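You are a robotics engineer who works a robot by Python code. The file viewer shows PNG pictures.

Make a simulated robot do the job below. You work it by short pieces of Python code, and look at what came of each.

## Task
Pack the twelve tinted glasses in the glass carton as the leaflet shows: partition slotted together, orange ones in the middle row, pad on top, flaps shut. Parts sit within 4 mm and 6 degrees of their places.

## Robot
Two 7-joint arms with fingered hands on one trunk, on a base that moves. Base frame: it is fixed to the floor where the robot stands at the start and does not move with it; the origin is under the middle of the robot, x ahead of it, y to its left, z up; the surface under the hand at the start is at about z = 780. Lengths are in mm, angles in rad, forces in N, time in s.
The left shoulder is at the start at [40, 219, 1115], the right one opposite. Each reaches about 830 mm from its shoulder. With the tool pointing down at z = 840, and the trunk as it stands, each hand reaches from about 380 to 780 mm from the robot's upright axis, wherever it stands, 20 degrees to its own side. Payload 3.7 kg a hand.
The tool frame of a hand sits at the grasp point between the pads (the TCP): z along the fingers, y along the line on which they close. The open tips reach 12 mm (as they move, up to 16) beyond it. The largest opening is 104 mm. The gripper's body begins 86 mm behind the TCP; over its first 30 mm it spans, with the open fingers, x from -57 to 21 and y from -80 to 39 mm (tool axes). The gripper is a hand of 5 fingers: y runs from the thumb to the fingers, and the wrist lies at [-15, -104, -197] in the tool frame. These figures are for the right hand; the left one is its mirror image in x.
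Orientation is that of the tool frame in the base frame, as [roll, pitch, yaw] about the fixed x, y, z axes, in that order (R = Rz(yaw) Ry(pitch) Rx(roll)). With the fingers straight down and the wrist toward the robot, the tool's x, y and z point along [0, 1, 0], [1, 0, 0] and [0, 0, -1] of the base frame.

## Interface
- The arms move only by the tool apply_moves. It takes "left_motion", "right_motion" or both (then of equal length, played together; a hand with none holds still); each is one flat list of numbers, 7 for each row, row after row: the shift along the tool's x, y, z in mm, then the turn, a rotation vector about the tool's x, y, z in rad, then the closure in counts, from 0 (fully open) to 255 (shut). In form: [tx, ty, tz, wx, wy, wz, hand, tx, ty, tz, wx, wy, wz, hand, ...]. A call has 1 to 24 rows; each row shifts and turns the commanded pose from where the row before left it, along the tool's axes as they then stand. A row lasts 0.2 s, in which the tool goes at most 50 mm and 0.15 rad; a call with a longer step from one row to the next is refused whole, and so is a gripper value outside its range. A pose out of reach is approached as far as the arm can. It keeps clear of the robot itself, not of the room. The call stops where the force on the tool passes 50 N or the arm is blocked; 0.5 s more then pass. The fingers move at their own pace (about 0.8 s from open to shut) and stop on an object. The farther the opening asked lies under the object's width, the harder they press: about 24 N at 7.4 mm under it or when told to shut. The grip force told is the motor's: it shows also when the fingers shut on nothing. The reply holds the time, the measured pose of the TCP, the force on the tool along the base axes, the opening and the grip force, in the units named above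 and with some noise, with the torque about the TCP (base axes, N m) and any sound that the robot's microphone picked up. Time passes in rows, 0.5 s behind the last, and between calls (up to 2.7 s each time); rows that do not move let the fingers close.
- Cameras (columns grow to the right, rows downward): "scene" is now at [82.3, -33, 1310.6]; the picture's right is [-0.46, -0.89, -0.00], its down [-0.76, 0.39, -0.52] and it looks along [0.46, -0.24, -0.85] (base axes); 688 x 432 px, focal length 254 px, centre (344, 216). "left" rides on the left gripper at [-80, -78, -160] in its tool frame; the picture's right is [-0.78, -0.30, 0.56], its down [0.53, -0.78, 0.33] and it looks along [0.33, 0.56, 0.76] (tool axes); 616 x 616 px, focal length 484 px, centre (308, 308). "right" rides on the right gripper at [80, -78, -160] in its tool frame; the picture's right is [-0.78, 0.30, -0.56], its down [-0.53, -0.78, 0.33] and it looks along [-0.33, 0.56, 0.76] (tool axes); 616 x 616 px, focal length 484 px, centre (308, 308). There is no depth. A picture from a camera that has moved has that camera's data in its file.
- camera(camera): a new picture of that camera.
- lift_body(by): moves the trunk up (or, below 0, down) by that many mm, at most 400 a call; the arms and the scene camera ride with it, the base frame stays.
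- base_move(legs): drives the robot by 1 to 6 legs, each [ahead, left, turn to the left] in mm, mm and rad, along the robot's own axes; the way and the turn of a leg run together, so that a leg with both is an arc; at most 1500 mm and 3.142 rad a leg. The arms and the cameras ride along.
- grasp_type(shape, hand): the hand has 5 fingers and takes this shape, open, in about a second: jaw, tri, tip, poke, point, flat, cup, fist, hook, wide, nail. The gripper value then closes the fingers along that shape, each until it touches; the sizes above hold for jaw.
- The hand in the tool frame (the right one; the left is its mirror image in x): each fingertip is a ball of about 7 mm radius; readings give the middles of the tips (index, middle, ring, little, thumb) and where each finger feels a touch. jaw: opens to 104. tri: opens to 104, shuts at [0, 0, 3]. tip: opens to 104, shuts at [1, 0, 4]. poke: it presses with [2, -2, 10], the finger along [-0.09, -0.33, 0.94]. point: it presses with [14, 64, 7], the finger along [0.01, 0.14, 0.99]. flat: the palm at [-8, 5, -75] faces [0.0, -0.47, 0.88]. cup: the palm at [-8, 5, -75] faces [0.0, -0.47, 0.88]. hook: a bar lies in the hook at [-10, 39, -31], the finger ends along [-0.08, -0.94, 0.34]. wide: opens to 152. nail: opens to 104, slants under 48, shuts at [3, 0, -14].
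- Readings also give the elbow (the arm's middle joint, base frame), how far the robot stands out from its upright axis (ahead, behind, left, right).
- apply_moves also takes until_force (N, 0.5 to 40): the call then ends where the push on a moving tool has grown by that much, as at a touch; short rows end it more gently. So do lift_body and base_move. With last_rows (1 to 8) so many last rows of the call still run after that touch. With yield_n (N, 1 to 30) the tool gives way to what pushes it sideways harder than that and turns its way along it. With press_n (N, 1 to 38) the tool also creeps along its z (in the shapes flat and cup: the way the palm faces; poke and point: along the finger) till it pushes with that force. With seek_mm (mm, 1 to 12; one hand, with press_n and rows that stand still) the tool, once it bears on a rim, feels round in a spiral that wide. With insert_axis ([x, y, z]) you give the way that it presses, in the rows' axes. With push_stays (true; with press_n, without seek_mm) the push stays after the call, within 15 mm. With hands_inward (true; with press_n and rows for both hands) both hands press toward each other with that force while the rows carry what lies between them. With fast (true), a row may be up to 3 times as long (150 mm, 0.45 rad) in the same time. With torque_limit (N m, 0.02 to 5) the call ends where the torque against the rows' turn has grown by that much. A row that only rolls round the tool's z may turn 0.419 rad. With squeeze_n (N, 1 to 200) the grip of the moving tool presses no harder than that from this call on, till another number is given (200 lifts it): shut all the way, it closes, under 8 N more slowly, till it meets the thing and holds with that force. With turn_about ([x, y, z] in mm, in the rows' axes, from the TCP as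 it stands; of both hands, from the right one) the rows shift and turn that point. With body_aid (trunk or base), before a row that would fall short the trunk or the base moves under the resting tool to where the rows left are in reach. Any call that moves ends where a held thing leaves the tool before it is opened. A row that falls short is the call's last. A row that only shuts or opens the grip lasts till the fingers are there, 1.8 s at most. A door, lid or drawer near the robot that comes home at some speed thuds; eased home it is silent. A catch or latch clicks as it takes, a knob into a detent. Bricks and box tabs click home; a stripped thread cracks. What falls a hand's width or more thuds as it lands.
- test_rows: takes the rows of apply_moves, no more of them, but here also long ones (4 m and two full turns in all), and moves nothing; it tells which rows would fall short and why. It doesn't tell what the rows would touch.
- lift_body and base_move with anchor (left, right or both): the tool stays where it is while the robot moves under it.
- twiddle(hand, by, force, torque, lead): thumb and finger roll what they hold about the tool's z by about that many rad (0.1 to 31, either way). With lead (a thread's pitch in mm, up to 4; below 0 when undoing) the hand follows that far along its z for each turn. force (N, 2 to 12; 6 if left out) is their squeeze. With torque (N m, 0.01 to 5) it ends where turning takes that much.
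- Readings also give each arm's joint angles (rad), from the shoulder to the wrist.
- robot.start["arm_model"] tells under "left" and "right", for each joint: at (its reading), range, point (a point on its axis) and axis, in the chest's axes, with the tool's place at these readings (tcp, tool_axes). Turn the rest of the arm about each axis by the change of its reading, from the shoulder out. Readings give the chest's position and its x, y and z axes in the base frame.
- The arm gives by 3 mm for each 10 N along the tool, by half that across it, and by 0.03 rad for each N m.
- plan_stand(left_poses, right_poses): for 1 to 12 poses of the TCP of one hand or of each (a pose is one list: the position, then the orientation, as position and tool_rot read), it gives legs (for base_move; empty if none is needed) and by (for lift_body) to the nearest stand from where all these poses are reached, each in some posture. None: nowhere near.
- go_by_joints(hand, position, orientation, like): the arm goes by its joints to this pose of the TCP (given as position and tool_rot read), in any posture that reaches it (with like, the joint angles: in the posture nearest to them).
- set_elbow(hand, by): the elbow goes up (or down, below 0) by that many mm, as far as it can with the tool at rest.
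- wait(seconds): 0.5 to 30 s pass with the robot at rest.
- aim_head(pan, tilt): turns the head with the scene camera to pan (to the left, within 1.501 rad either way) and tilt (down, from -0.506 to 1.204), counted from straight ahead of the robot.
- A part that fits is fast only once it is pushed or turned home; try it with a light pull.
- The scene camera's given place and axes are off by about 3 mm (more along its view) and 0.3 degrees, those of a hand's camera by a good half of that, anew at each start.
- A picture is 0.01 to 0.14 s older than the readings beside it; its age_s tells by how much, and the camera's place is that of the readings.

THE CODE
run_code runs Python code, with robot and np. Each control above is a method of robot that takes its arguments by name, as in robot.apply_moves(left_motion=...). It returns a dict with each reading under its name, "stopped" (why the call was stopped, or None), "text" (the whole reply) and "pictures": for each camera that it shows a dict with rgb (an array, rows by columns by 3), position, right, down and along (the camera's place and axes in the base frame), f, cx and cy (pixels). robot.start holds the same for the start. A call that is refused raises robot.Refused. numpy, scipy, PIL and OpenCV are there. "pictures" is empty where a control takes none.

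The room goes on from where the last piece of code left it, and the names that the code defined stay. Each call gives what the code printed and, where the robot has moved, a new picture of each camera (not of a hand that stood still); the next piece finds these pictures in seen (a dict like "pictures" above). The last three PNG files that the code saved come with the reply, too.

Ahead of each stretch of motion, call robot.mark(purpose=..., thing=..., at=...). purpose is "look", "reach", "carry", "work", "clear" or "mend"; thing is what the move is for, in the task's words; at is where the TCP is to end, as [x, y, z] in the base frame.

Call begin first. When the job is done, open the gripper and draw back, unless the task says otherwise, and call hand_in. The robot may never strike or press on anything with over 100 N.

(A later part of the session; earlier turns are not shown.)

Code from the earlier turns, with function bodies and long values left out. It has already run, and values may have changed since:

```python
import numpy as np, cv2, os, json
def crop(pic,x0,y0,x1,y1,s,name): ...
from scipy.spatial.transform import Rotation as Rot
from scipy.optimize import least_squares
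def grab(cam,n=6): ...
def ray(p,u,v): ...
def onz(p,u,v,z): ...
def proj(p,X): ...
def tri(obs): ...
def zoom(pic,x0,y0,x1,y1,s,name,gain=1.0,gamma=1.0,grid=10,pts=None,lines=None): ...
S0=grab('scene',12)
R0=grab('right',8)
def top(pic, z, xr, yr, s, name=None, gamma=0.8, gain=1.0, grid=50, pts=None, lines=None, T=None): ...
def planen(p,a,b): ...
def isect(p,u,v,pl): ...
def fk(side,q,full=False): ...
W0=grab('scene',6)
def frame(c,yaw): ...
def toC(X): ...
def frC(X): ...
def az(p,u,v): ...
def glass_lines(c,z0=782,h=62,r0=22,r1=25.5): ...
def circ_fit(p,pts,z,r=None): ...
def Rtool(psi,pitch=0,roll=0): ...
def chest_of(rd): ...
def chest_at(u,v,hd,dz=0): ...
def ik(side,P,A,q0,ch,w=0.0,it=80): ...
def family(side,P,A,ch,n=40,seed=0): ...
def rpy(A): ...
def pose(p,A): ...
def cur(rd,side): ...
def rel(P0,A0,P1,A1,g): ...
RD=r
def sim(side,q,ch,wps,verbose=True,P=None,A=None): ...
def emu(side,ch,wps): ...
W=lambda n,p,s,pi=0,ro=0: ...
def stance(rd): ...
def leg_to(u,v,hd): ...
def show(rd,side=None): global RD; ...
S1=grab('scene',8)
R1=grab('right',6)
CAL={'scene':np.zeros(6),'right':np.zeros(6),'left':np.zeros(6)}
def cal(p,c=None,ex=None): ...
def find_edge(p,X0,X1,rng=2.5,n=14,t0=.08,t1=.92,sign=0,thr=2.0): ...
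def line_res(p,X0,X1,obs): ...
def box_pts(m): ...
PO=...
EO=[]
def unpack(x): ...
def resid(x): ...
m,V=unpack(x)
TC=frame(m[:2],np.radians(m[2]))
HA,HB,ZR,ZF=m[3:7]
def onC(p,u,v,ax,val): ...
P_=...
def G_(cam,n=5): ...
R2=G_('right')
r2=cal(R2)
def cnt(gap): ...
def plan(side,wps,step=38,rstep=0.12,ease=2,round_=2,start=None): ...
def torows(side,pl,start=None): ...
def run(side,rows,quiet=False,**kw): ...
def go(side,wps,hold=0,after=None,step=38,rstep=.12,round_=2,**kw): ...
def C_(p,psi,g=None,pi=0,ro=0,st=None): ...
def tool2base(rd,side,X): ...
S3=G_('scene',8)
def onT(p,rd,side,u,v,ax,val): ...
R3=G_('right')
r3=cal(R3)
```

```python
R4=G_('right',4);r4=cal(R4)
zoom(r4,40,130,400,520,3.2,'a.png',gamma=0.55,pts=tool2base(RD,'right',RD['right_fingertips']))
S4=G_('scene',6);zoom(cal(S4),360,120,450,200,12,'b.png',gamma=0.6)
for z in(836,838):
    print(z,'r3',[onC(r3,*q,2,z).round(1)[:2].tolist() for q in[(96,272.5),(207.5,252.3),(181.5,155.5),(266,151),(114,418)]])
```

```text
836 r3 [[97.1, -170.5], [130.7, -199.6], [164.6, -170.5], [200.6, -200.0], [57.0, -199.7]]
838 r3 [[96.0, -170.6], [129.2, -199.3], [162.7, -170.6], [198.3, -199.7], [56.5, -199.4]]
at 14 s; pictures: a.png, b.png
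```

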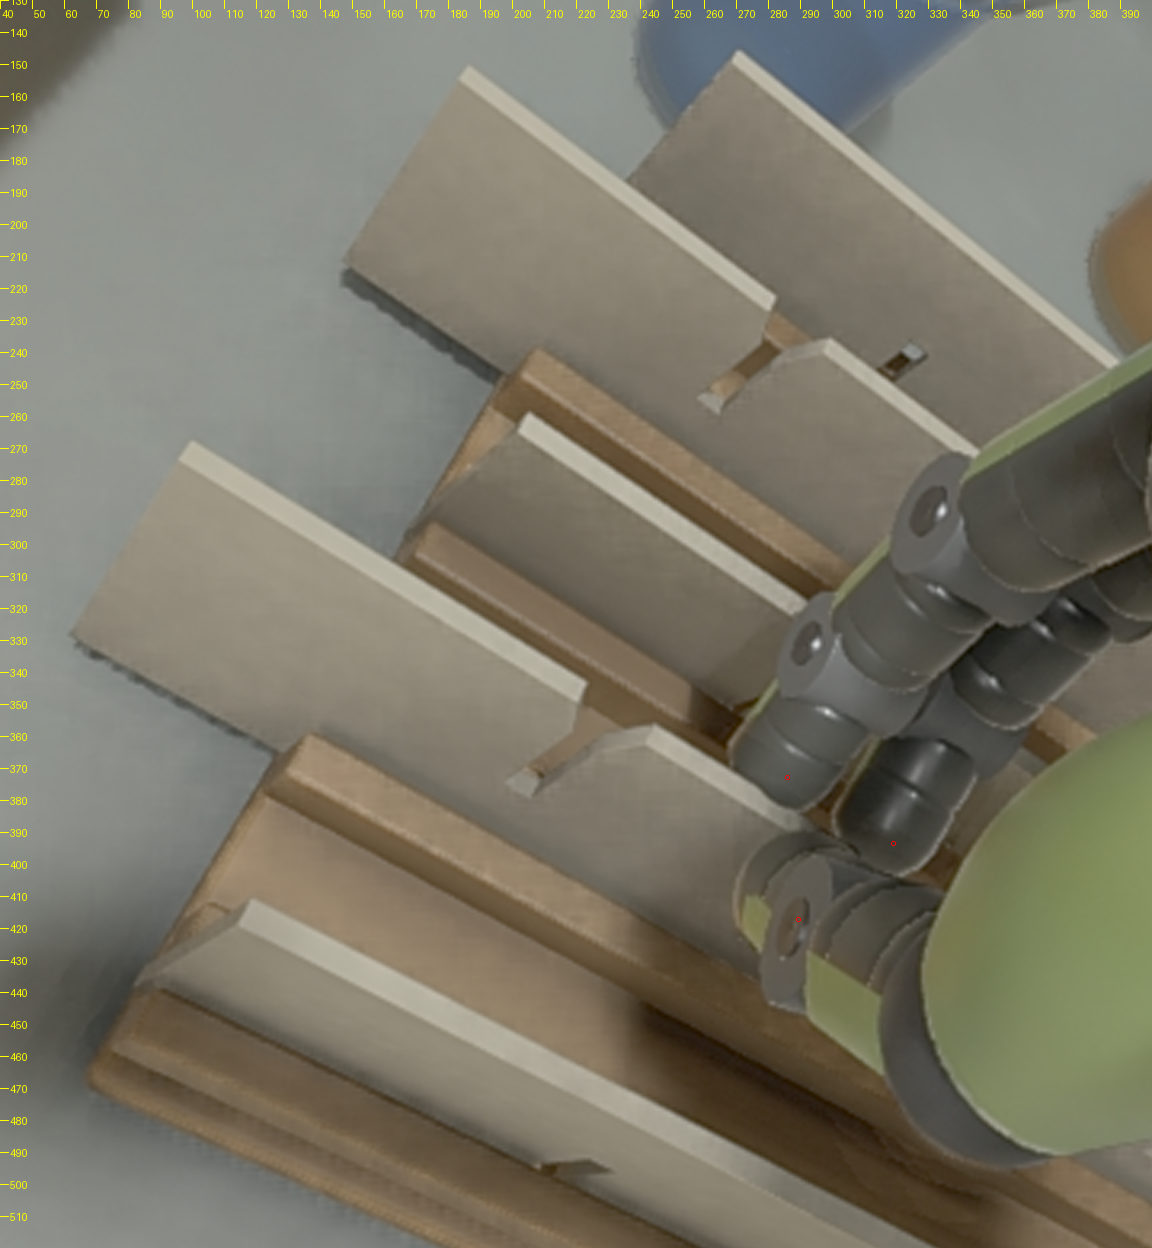

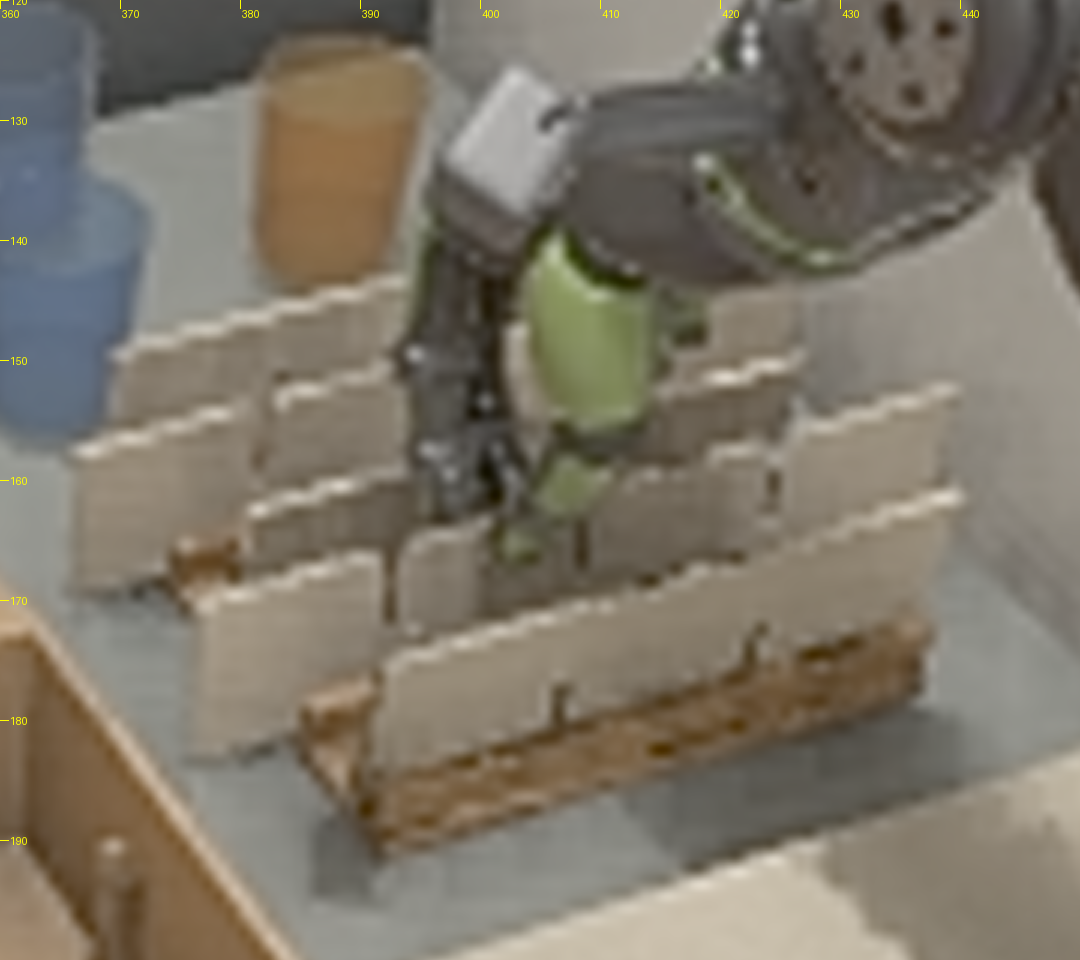

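```python
for i in range(3):
    p=robot.camera(camera='right')['pictures']['right'];print(p['position'],p['along'],p['age_s'])
class BA:
    def __init__(s): s.v={};s.pr={};s.obs=[];s.views={}
    def par(s,n,v,sig=None):
        v=np.atleast_1d(np.array(v,float));s.v[n]=v
        if sig is not None:s.pr[n]=(v.copy(),np.array(sig,float))
    def view(s,n,p):
        s.views[n]=p;s.par('e'+n,np.zeros(6),[.3,.3,.3,.05,.05,.05])
    def cams(s,v): return {n:cal(p,v['c'+p['cam']],v['e'+n]) for n,p in s.views.items()}
    def un(s,x):
        d={};i=0
        for n,a in s.v.items(): d[n]=x[i:i+len(a)];i+=len(a)
        return d
    def res(s,x,split=False):
        v=s.un(x);V=s.cams(v);D=model(v);r=[np.atleast_1d(f(v,V,D)) for n,f in s.obs]
        if split:return r
        return np.concatenate(r+[(v[n]-a)/g for n,(a,g) in s.pr.items()])
    def solve(s,rep=3):
        o=least_squares(s.res,np.concatenate(list(s.v.values())),loss='soft_l1',max_nfev=40);s.v=s.un(o.x.copy())
        s.sd=s.un(np.sqrt(np.abs(np.diag(np.linalg.pinv(o.jac.T@o.jac)))))
        for (n,f),r in zip(s.obs,s.res(o.x,True)):
            if np.abs(r).mean()>rep:print('   big',n,r[:4])
        for c in CAL: CAL[c]=s.v['c'+c].copy()
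    def pt(s,vw,n,u,w,sig=.4): s.obs.append((vw+n,lambda v,V,D:(proj(V[vw],D[n])-[u,w])/sig))
    def edge(s,vw,a,b,o,sig=.5): s.obs.append((vw+a+b,lambda v,V,D:line_res(V[vw],D[a],D[b],o)/sig))
def model(v):
    D=box_pts(np.r_[v['box'],v['pad']])
    T=frame(v['box'][:2],np.radians(v['box'][2]));f=lambda u,w,z:T[:3,:3]@[u,w,z]+T[:3,3]
    zt,zb,Ll,Ls,sk=v['strip']
    for i in range(5):
        u,w=v['su'][i],v['sv'][i];L=Ll if i%2 else Ls
        for e,sg in(('L',1),('R',-1)):
            D['s%d%s'%(i+1,e)]=f(u+sk*sg*L/2000,w+sg*L/2,zt);D['s%db%s'%(i+1,e)]=f(u-1.5+sk*sg*L/2000,w+sg*L/2,zb)
    for n in v:
        if n.startswith('X'):D[n]=v[n]
    return D
B=BA()
B.par('cscene',np.zeros(6),[3,3,5,.3,.3,.3]);B.par('cright',np.zeros(6),[1.8,1.8,3,.18,.18,.18]);B.par('cleft',np.zeros(6),[1.8,1.8,3,.18,.18,.18])
B.par('box',m[:7]);B.par('pad',m[7:]);B.par('strip',[836,786,231.5,172.5,0],[50,50,50,50,2]);B.par('su',[202,166,130,94,58]);B.par('sv',[-286]*5)
for n,p in[('S0',S0),('W0',W0),('S1',S1),('R0',R0),('R1',R1),('R2',R2),('R3',R3),('R4',R4)]:B.view(n,p)
for vw,n,a,b in PO:B.pt(vw,n,a,b)
for vw,a,b,o in EO:
    if not(vw=='R1' and a=='NR'):B.edge(vw,a,b,o[::2],.4)
for n,o in P_.items():
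    if 'b' not in n:
        for k,q in o.items():B.pt(k,n,*q,.5)
for n,q in{'s1L':(222,212),'s2L':(145.7,224.2),'s3L':(163,310),'s4L':(63.5,337.9),'s5L':(81,446.5),'s2bL':(119.5,264.5),'s4bL':(45,368),'s4R':(434.5,542.2),'s5R':(385.3,592.3),'s4bR':(377,541.7)}.items():B.pt('R2',n,*q)
for n,q in{'s1L':(266,151),'s2L':(181.5,155.5),'s5L':(114,418),'s2bL':(141.5,215.7)}.items():B.pt('R3',n,*q)
for n,q in{'s1L':(269.7,147.3),'s2L':(184.7,152.3),'s5L':(116.3,414.7),'s2bL':(146.8,211),'s5R':(471,595)}.items():B.pt('R4',n,*q,.4 if n!='s5R' else 1.5)
B.par('Xflap',[535,-322,830])
for k,q in{'S0':(364,139.5),'R0':(199.3,267),'R1':(346,336.5),'W0':(162.8,199.5),'S1':(350.3,161)}.items():B.pt(k,'Xflap',*q)
def tipobs(vw,side,i,u,w,sig=1.0):
    X=tool2base(B.views[vw]['rd'],side,B.views[vw]['rd'][side+'_fingertips'][i]);B.obs.append((vw+'tip',lambda v,V,D:(proj(cal(B.views[vw],v['c'+side]),X)-[u,w])/sig))
tipobs('R3','right',0,290,352.7);tipobs('R3','right',1,320.7,372.3);tipobs('R4','right',0,285.5,365.5);tipobs('R4','right',1,317,387.5)
B.solve()
def rep():
    for n in B.v:
        if not n.startswith('e'):print(n,B.v[n],'+-',B.sd[n])
rep()
B.obs.append(('touch',lambda v,V,D:(v['strip'][0]-839.2)/.7))
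B.solve();rep()
```

```text
[ 364.1 -353.4  997.7] [ 0.5  -0.42 -0.76] 0.104
[ 364.1 -353.4  997.7] [ 0.5  -0.42 -0.76] 0.104
[ 364.1 -353.4  997.7] [ 0.5  -0.42 -0.76] 0.104
   big S1FL [-1.14 24.3 ]
cscene [ 0.26  0.58 -0.2  -0.06 -0.11  0.36] +- [0.9  1.18 1.55 0.09 0.08 0.09]
cright [ 0.81 -0.9  -2.52 -0.37  0.02 -0.09] +- [0.45 0.51 1.84 0.1  0.09 0.1 ]
cleft [-0.  0. -0. -0. -0.  0.] +- [1.8  1.8  3.   0.18 0.18 0.18]
box [ 374.45 -177.26   -9.1   116.09   86.44  854.68  786.22] +- [1.15 0.76 0.1  0.31 0.29 2.21 2.38]
pad [ 240.67 -443.37   -9.17  114.12   84.89  799.84] +- [0.81 1.2  0.12 0.37 0.29 2.28]
strip [838.26 788.82 230.03 171.32   1.43] +- [1.94 2.12 0.92 0.7  1.31]
su [201.62 165.66 129.62  93.91  58.28] +- [0.82 0.71 0.62 0.54 0.51]
sv [-284.55 -284.46 -284.4  -284.22 -284.35] +- [0.71 0.71 0.72 0.71 0.71]
Xflap [ 529.92 -322.83  832.02] +- [1.77 1.15 2.68]
   big S1FL [-1.12 24.28]
cscene [ 0.32  0.4  -0.73 -0.06 -0.11  0.35] +- [0.89 1.12 1.04 0.09 0.08 0.09]
cright [ 0.83 -0.98 -3.25 -0.35  0.02 -0.1 ] +- [0.44 0.48 0.94 0.1  0.09 0.1 ]
cleft [-0.  0. -0. -0. -0. -0.] +- [1.8  1.8  3.   0.18 0.18 0.18]
box [ 374.08 -177.03   -9.09  116.01   86.38  855.53  787.12] +- [0.8  0.58 0.1  0.26 0.26 1.19 1.32]
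pad [ 240.42 -442.98   -9.17  114.04   84.83  800.72] +- [0.59 0.85 0.12 0.32 0.27 1.23]
strip [839.09 789.72 229.8  171.15   1.43] +- [0.67 0.81 0.77 0.59 1.31]
su [201.48 165.56 129.56  93.89  58.3 ] +- [0.76 0.67 0.61 0.54 0.51]
sv [-284.34 -284.25 -284.2  -284.01 -284.14] +- [0.55 0.54 0.56 0.54 0.54]
Xflap [ 529.46 -322.5   832.89] +- [1.46 0.89 1.9 ]
at 14 s; pictures: none, as the robot has not moved
```

```python
B.obs=[o for o in B.obs if o[0]!='S1FL'];B.pt('S1','FL',284,195.3);B.solve()
def upd():
    global TC,HA,HB,ZR,ZF
    b=B.v['box'];TC=frame(b[:2],np.radians(b[2]));HA,HB,ZR,ZF=b[3:7]
upd();print(B.v['box'],B.v['su'],B.v['sv'],toC(RD['right_position']))
robot.mark(purpose='mend',thing='leaning short strip in the rack',at=[*map(float,frC([94.5,-255,844]))])
g1,g2=cnt(31),cnt(12)
r=run('right',[[0,0,-3,0,0,0,g1],[0,0,-1,0,0,0,g1],[0,0,0,0,0,0,g1],[1,0,-4,0,0,0,g1],[1,0,-2,0,0,0,g1],[0,0,0,0,0,0,g1],[0,0,0,0,0,0,cnt(20)],[0,0,0,0,0,0,g2],[0,0,0,0,0,0,g2],[0,0,0,0,0,0,g2]])
R5=G_('right',3);r5=cal(R5)
zoom(r5,40,130,400,520,3,'a.png',gamma=0.55,pts=tool2base(RD,'right',RD['right_fingertips']),lines=[frC([[u,-198.6 if i%2==0 else -169.3,839.1],[u,-370,839.1]]) for i,u in enumerate(B.v['su'])])
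```

```text
[ 374.09 -177.05   -9.09  116.02   86.39  855.49  787.1 ] [201.45 165.52 129.52  93.85  58.26] [-284.36 -284.27 -284.21 -284.02 -284.14] [  95.93 -256.62  839.6 ]
t 17.4 stopped: None stance [-510.65  179.56   18.33    0.6 ] out [662.0, 372.0, 345.0, 672.0]
  right C [  95.9 -254.4  845.7] psi 0.3 z [-0. -0. -1.] F [0.  0.6 0.6] T [0.01 0.   0.  ] gap 12.2 ff 0.0 tri
    q [-0.002, 1.133, 0.304, 1.491, 1.019, -1.166, 0.119] elb [-295. -282.  986.]
    tips [[8.2, 12.7, 4.3], [-9.6, 11.3, 2.7], [-25.2, -7.4, -55.4], [-37.0, -8.2, -63.2], [-0.3, -9.9, 2.0]]
  >> left_mean force: [0.02, -0.11, -0.21]
  >> right_mean force: [-0.1, -0.09, 0.04]
  >> right joints allow a turn about the tool's z of: [2.443, -1.396]
at 18 s; pictures: scene, right, a.png
```

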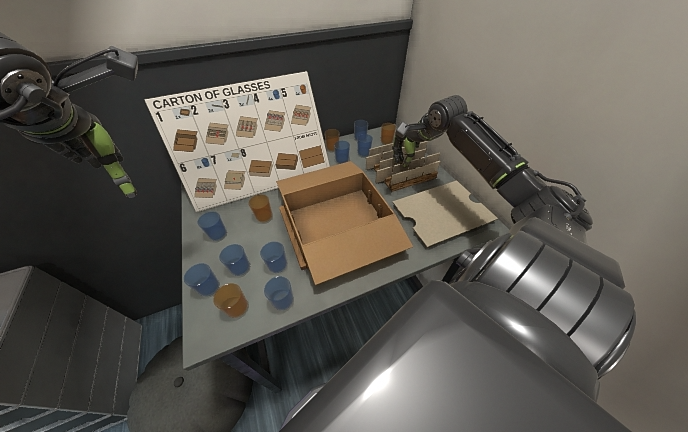

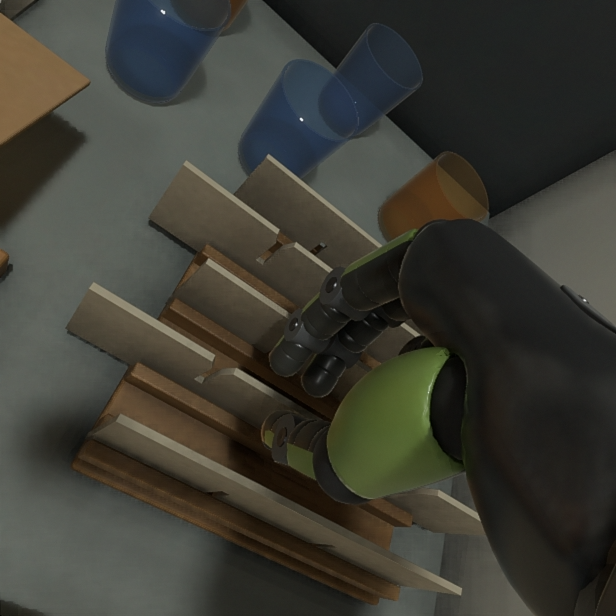

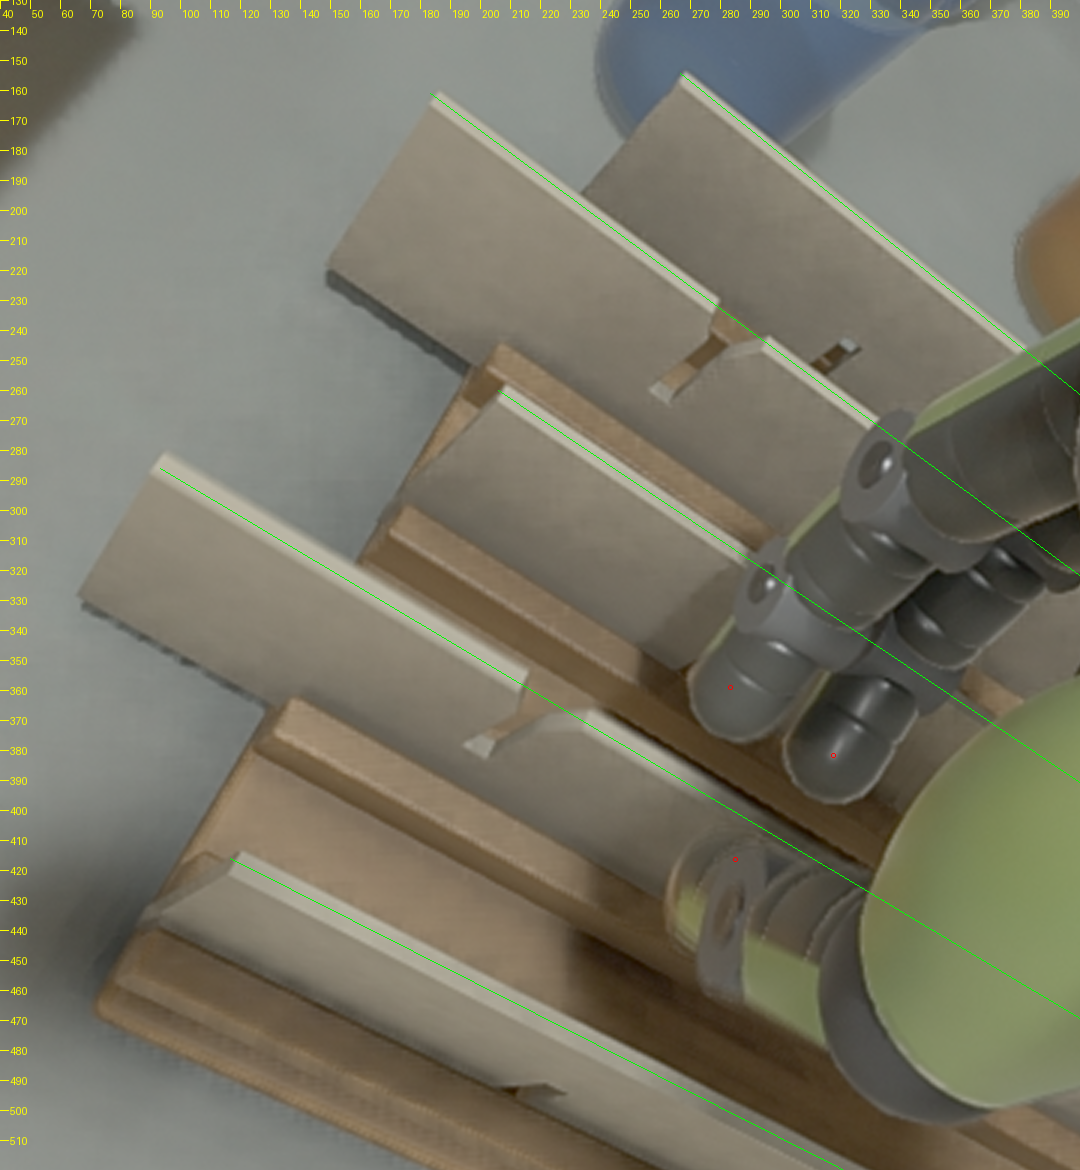

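```python
robot.mark(purpose='reach',thing='long partition strip',at=[*map(float,frC([93.6,-254.6,835.5]))])
r=go('right',[C_([93.6,-254.6,835.5],0,cnt(12))],step=5,round_=1,until_force=3)
if not r['stopped'] and 'right_touch' not in r['text']:
    r=run('right',[[0,0,0,0,0,0,255]],squeeze_n=14)
```

```text
t 19.1 stopped: None stance [-510.65  179.56   18.33    0.6 ] out [662.0, 372.0, 345.0, 672.0]
  right C [  94.  -255.1  835.8] psi 0.3 z [-0.01 -0.   -1.  ] F [ 0.3  0.6 -0.2] T [-0.01  0.01  0.02] gap 10.7 ff 0.1 tri
    q [-0.019, 1.117, 0.305, 1.489, 1.009, -1.147, 0.113] elb [-302. -280.  982.]
    tips [[8.5, 13.9, 3.7], [-8.8, 12.4, 2.9], [-25.2, -7.4, -55.4], [-35.9, -7.5, -62.3], [0.7, -14.0, 3.4]]
  >> right joints allow a turn about the tool's z of: [1.745, -1.396]
t 20.1 stopped: None stance [-510.56  179.58   18.33    0.6 ] out [662.0, 372.0, 345.0, 672.0]
  right C [  94.2 -255.1  835.9] psi 0.3 z [-0. -0. -1.] F [-1.1 -0.9  0.9] T [-0.02  0.03 -0.01] gap 0.0 ff 13.8 tri
    q [-0.017, 1.117, 0.305, 1.489, 1.009, -1.147, 0.113] elb [-302. -280.  982.]
    tips [[9.5, 7.2, 4.5], [-8.3, 8.2, 2.9], [-25.0, -6.5, -58.5], [-35.8, -8.2, -64.5], [0.3, -5.8, 2.9]]
  >> left_mean force: [-0.03, 0.05, -0.02]
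  >> right_mean force: [0.19, 0.04, 0.03]
  >> right_touch: [[9.0, 2.1, 3.9], [-9.2, 2.3, 3.1], -, -, [-0.2, -1.0, 2.6]]
  >> right joints allow a turn about the tool's z of: [1.745, -1.396]
at 20 s; pictures: scene, right
```

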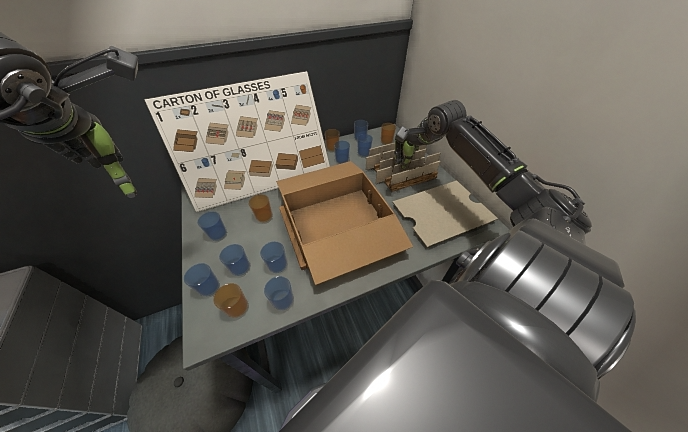

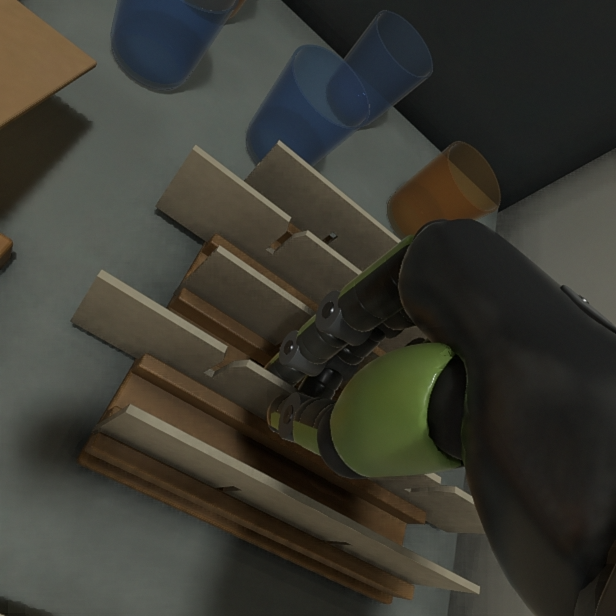

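```python
robot.mark(purpose='carry',thing='long partition strip',at=[*map(float,frC([29.4,29.1,834]))])
r=go('right',[C_([94.2,-255.1,860],0,255,st=12),C_([94.2,-255.1,905],0,st=25),C_([75,-190,928],0),C_([32,10,925],0),C_([29.4,29.1,909],0,st=15)],hold=1)
R6=G_('right',4);r6=cal(R6)
def carton_lines():
    L=[frC([[HB,HA,ZR],[HB,-HA,ZR],[-HB,-HA,ZR],[-HB,HA,ZR],[HB,HA,ZR]]),frC([[-HB,HA,ZF],[HB,HA,ZF],[HB,-HA,ZF]])]
    return L
zoom(r6,0,0,616,616,2,'a.png',gamma=0.55,grid=50,lines=carton_lines())
```

```text
t 23.6 stopped: None stance [-511.71  181.11   18.33    1.7 ] out [662.0, 372.0, 345.0, 547.0]
  right C [ 29.8  30.3 908.9] psi -0.4 z [ 0.    0.01 -1.  ] F [-0.1  0.1 -0.2] T [-0.    0.02 -0.03] gap 0.0 ff 14.3 tri
    q [0.623, 0.915, -0.393, 2.135, 0.67, -1.758, 0.918] elb [-204. -206.  965.]
    tips [[9.9, 5.5, 3.9], [-9.2, 6.2, 4.8], [-25.0, -5.3, -64.8], [-37.1, -5.4, -70.6], [0.1, -6.8, 3.7]]
  >> right_touch: [[10.2, 1.5, 3.8], [-8.8, 2.2, 3.8], -, -, [0.0, -2.4, 3.3]]
  >> right joints allow a turn about the tool's z of: [1.92, -3.84]
at 24 s; pictures: scene, right, a.png
```

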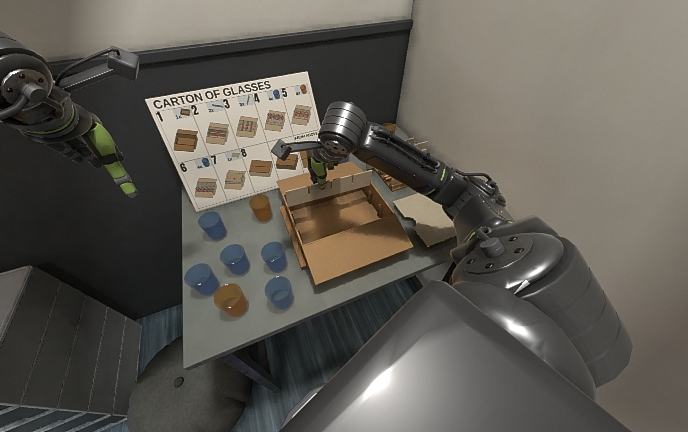

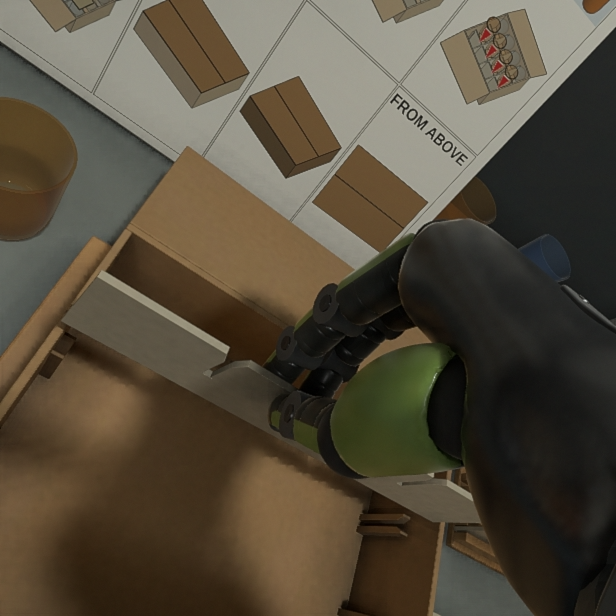

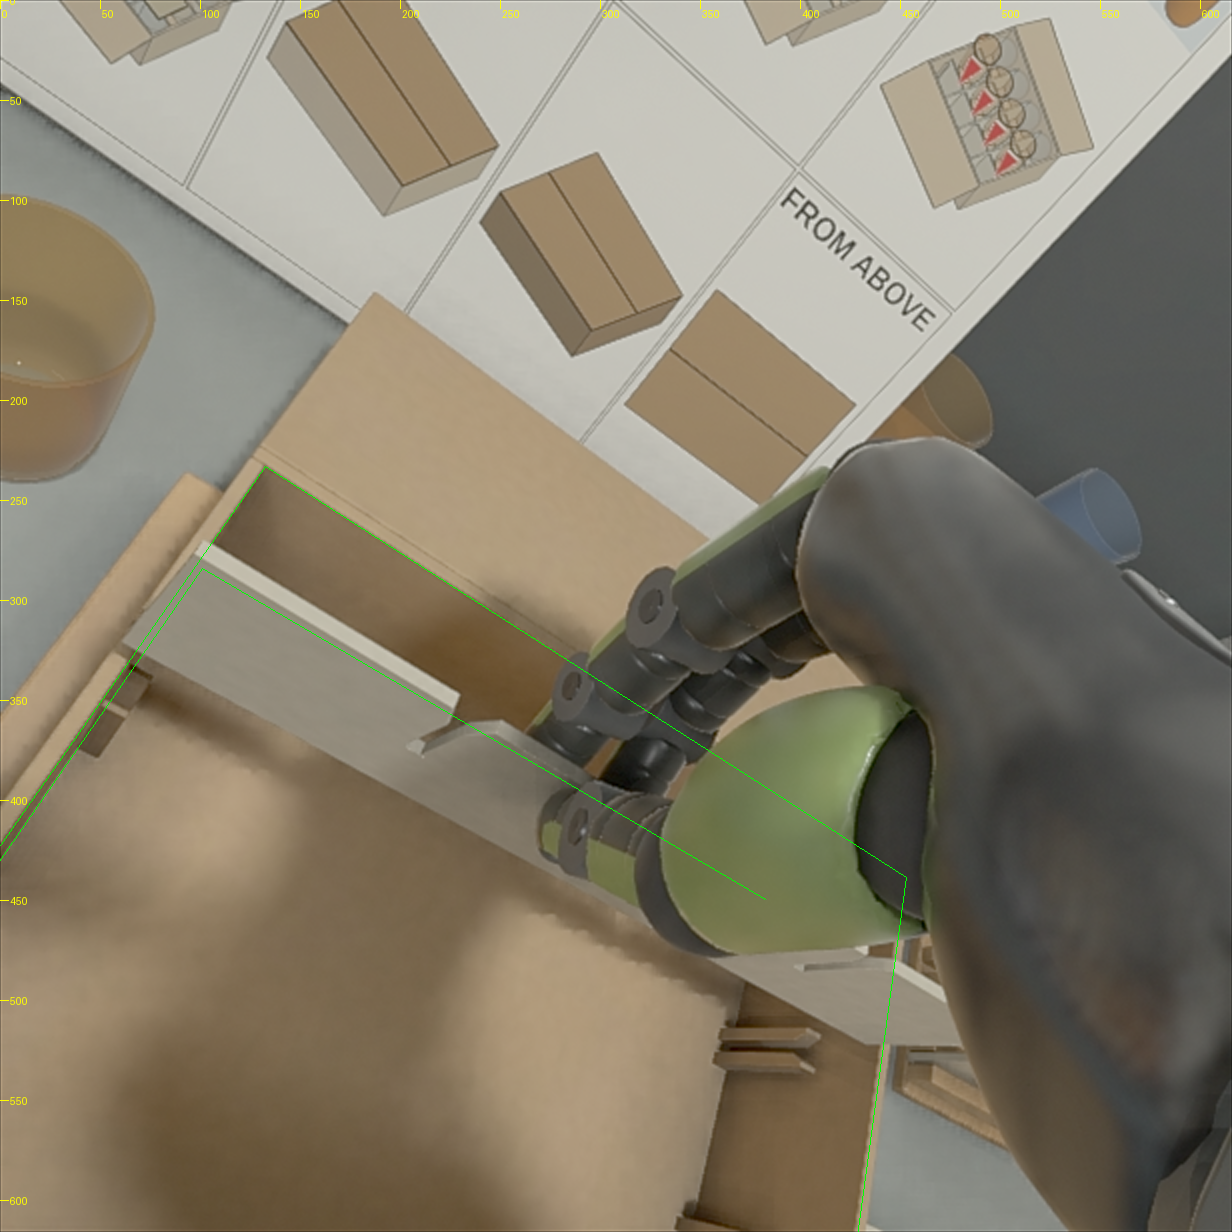

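```python
zoom(r6,20,220,270,400,5.5,'a.png',gamma=0.55)
zoom(r6,330,460,500,560,8,'b.png',gamma=0.55)
```

```text
at 24 s; pictures: a.png, b.png
```

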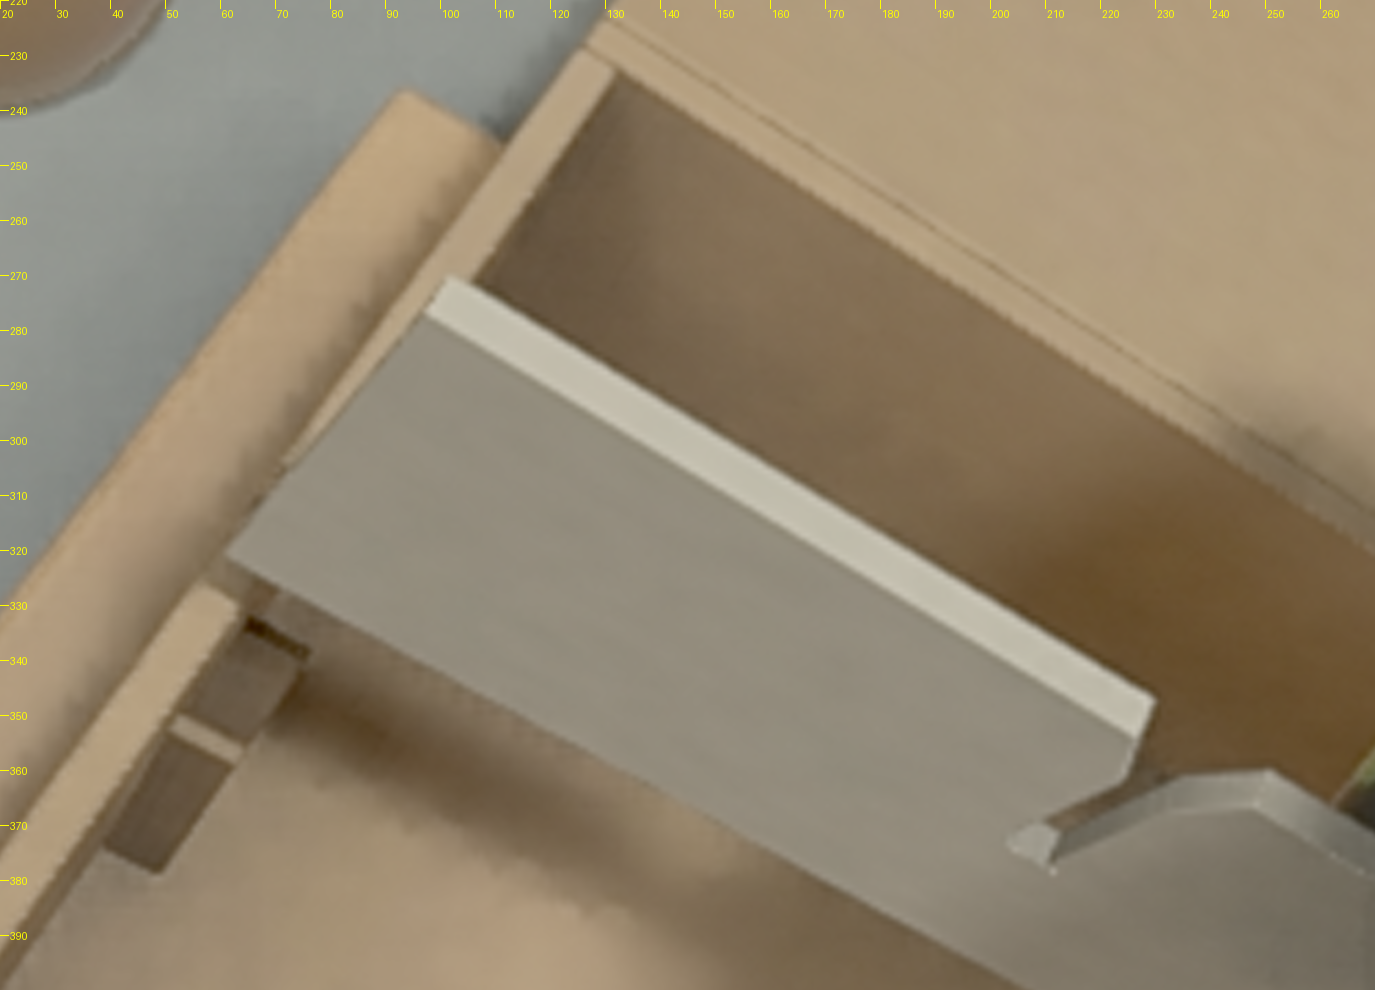

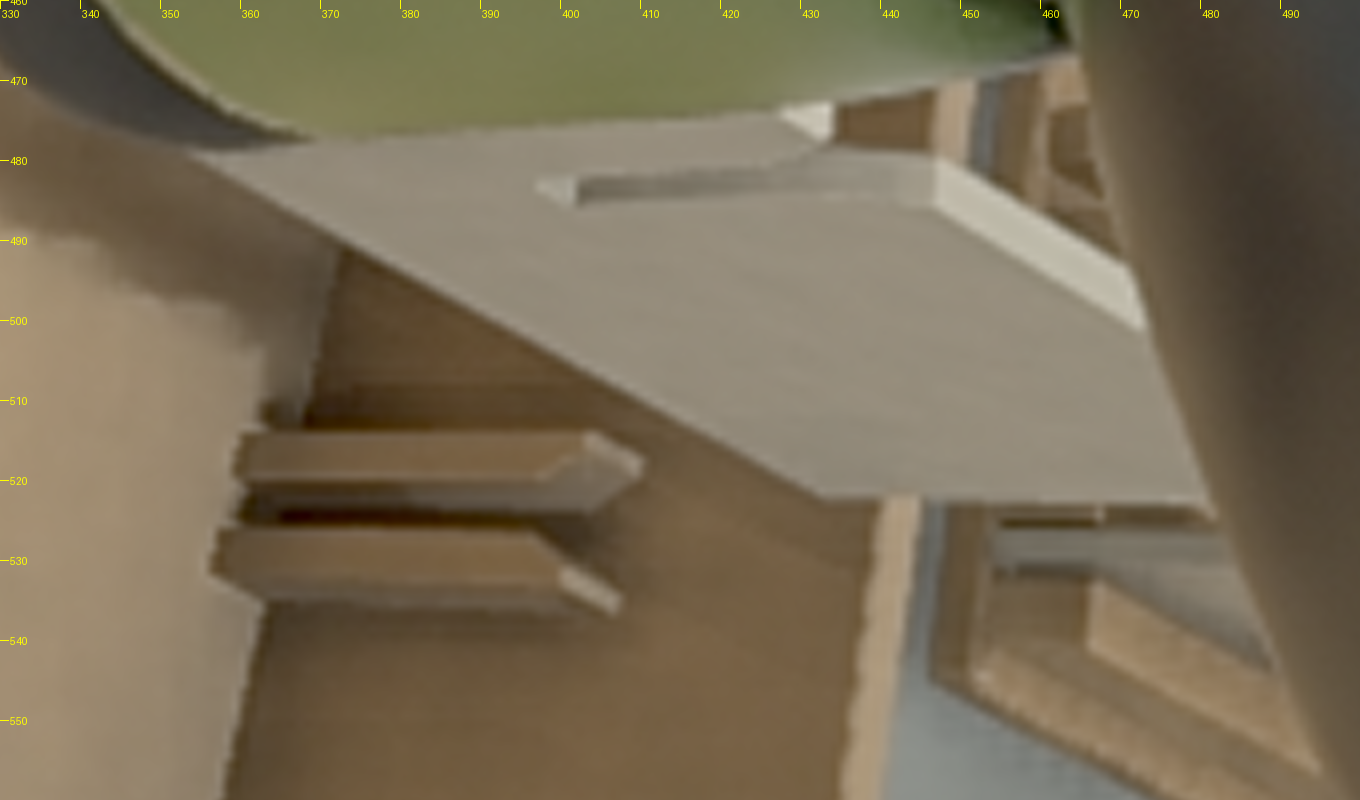

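```python
SL,SH,SP=229.8,49.6,58.75
def pnp(p,obs,x0,extra=None):
    X=np.array([o[0] for o in obs],float);U=np.array([o[1] for o in obs],float)
    def f(x):
        r=(proj(p,frC(X@Rot.from_rotvec(x[3:6]).as_matrix().T+x[:3]))-U).ravel()
        return r if extra is None else np.r_[r,extra(x)]
    s=least_squares(f,x0,loss='soft_l1');print('res',np.abs(s.fun).round(1));return s.x
def long_obs(d):
    K={'tlf':(1.5,SL/2,0),'tln':(-1.5,SL/2,0),'bl':(-1.5,SL/2,-SH),'l1n':(-1.5,SP+4.8,0),'l1f':(1.5,SP+4.8,0),'l2n':(-1.5,SP-4.8,0),'l2f':(1.5,SP-4.8,0),'lb1':(-1.5,SP+1.75,-25),'lb2':(-1.5,SP-1.75,-25),
    'r1n':(-1.5,-SP+4.8,0),'r2n':(-1.5,-SP-4.8,0),'r2f':(1.5,-SP-4.8,0),'rb1':(-1.5,-SP+1.75,-25),'rb2':(-1.5,-SP-1.75,-25),'br':(-1.5,-SL/2,-SH)}
    return [(K[k],v) for k,v in d.items()]
d6=dict(tlf=(101.7,270),tln=(97,276.7),bl=(61,320.5),l1n=(226.5,354.2),l1f=(230.2,347.2),l2n=(248,366.8),l2f=(251,359.8),lb1=(202.7,373.3),lb2=(210.5,377.5),r1n=(433.8,478),r2n=(446.5,486),r2f=(447.2,479.3),rb1=(396.7,483.2),rb2=(402,486),br=(432.7,522))
xs=pnp(r6,long_obs(d6),[29,0,912,0,0,0]);print(xs[:3],np.degrees(xs[3:]),toC(RD['right_position']))
Rs=Rot.from_rotvec(xs[3:]).as_matrix();print('bottom ends',np.array([[0,SL/2,-SH],[0,-SL/2,-SH]])@Rs.T+xs[:3])
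print('FL',onC(r6,132,232.3,2,ZR),'left wall',onC(r6,52,348.5,2,ZR),'right wall',onC(r6,439.5,525,2,ZR),onC(r6,435.3,555,2,ZR))
print('floor',[onC(r6,*q,2,ZF).round(1) for q in[(48.5,379),(360,514),(358.8,519.8),(357.3,526),(356,531.5),(371,500)]])
print('tops',[onC(r6,*q,1,-HA+6).round(1) for q in[(403.3,513.7),(397,519.8),(397,526.5),(400,533)]],[onC(r6,*q,1,HA-6).round(1) for q in[(76.5,338),(64,356),(62,359)]])
```

```text
res [0.2 0.3 0.3 0.  0.4 0.5 0.5 0.2 0.4 0.3 0.1 0.1 0.5 0.3 0.2 0.6 0.4 0.7 0.4 0.1 0.  0.1 0.  0.3 0.9 0.2 0.3 0.4 0.2 0.2]
[ 30.44   1.02 911.18] [3.89 1.02 1.55] [ 29.79  30.33 908.9 ]
bottom ends [[  26.47  118.97  869.53]
 [  32.55 -110.22  853.88]]
FL [ 86.48 116.58 855.49] left wall [ 18.01 116.05 855.49] right wall [  31.03 -114.49  855.49] [  14.37 -114.43  855.49]
floor [array([ 23.6, 110.6, 787.1]), array([  35.5, -108.6,  787.1]), array([  31.6, -108.7,  787.1]), array([  27.4, -108.6,  787.1]), array([  23.7, -108.6,  787.1]), array([  47.9, -115.3,  787.1])]
tops [array([  36. , -110. ,  828.4]), array([  32.2, -110. ,  823.7]), array([  28.1, -110. ,  824.8]), array([  24.2, -110. ,  828.6])] [array([-103.2,  110. , 1233.1]), array([ -82. ,  110. , 1185.6]), array([ -82.3,  110. , 1189. ])]
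at 24 s; pictures: none, as the robot has not moved
```

```python
def held(side,xs):
    P,A=cur(RD,side);Ro=TC[:3,:3]@Rot.from_rotvec(xs[3:]).as_matrix();return A.T@(frC(xs[:3])-P),A.T@Ro
def tool_for(h,p,rv=(0,0,0),g=None,st=None):
    Ro=TC[:3,:3]@(rv if np.ndim(rv)==2 else Rot.from_rotvec(np.radians(rv)).as_matrix());A=Ro@h[1].T;w=(frC(p)-A@h[0],A,g)
    return w if st is None else w+(st,)
R6b=G_('right',2);print('picture change',np.abs(cv2.GaussianBlur(R6b['rgb']-R6['rgb'],(0,0),1.5))[260:330,50:120].max())
H_=held('right',xs)
r=go('right',[tool_for(H_,[29.5,-2.6,904],(2.5,0,0),st=4),tool_for(H_,[29.5,-0.4,896],(0.5,0,0),st=4),tool_for(H_,[29.5,0,882],(0,0,0),st=5)],rstep=.03,round_=1,until_force=3)
R7=G_('right',4);r7=cal(R7)
zoom(r7,20,220,270,400,5.5,'a.png',gamma=0.55)
zoom(r7,330,460,500,560,8,'b.png',gamma=0.55)
```

```text
picture change 3.1264741
t 25.6 stopped: None stance [-511.73  181.21   18.33    1.7 ] out [662.0, 372.0, 345.0, 541.0]
  right C [ 31.7  30.1 878.2] psi -2.0 z [ 0.01 -0.06 -1.  ] F [-0.2 -0.5  0.5] T [0.02 0.   0.  ] gap 0.0 ff 14.0 tri
    q [0.585, 0.894, -0.473, 2.124, 0.541, -1.744, 0.942] elb [-208. -203.  953.]
    tips [[9.3, 5.3, 4.2], [-9.2, 6.2, 4.8], [-25.2, -4.1, -66.2], [-37.1, -5.4, -70.6], [0.1, -6.8, 3.7]]
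  >> right_touch: [[9.0, 1.3, 4.4], [-8.9, 2.0, 4.4], -, -, [0.4, -2.1, 4.3]]
  >> right joints allow a turn about the tool's z of: [1.745, -4.014]
at 26 s; pictures: scene, right, a.png, b.png
```

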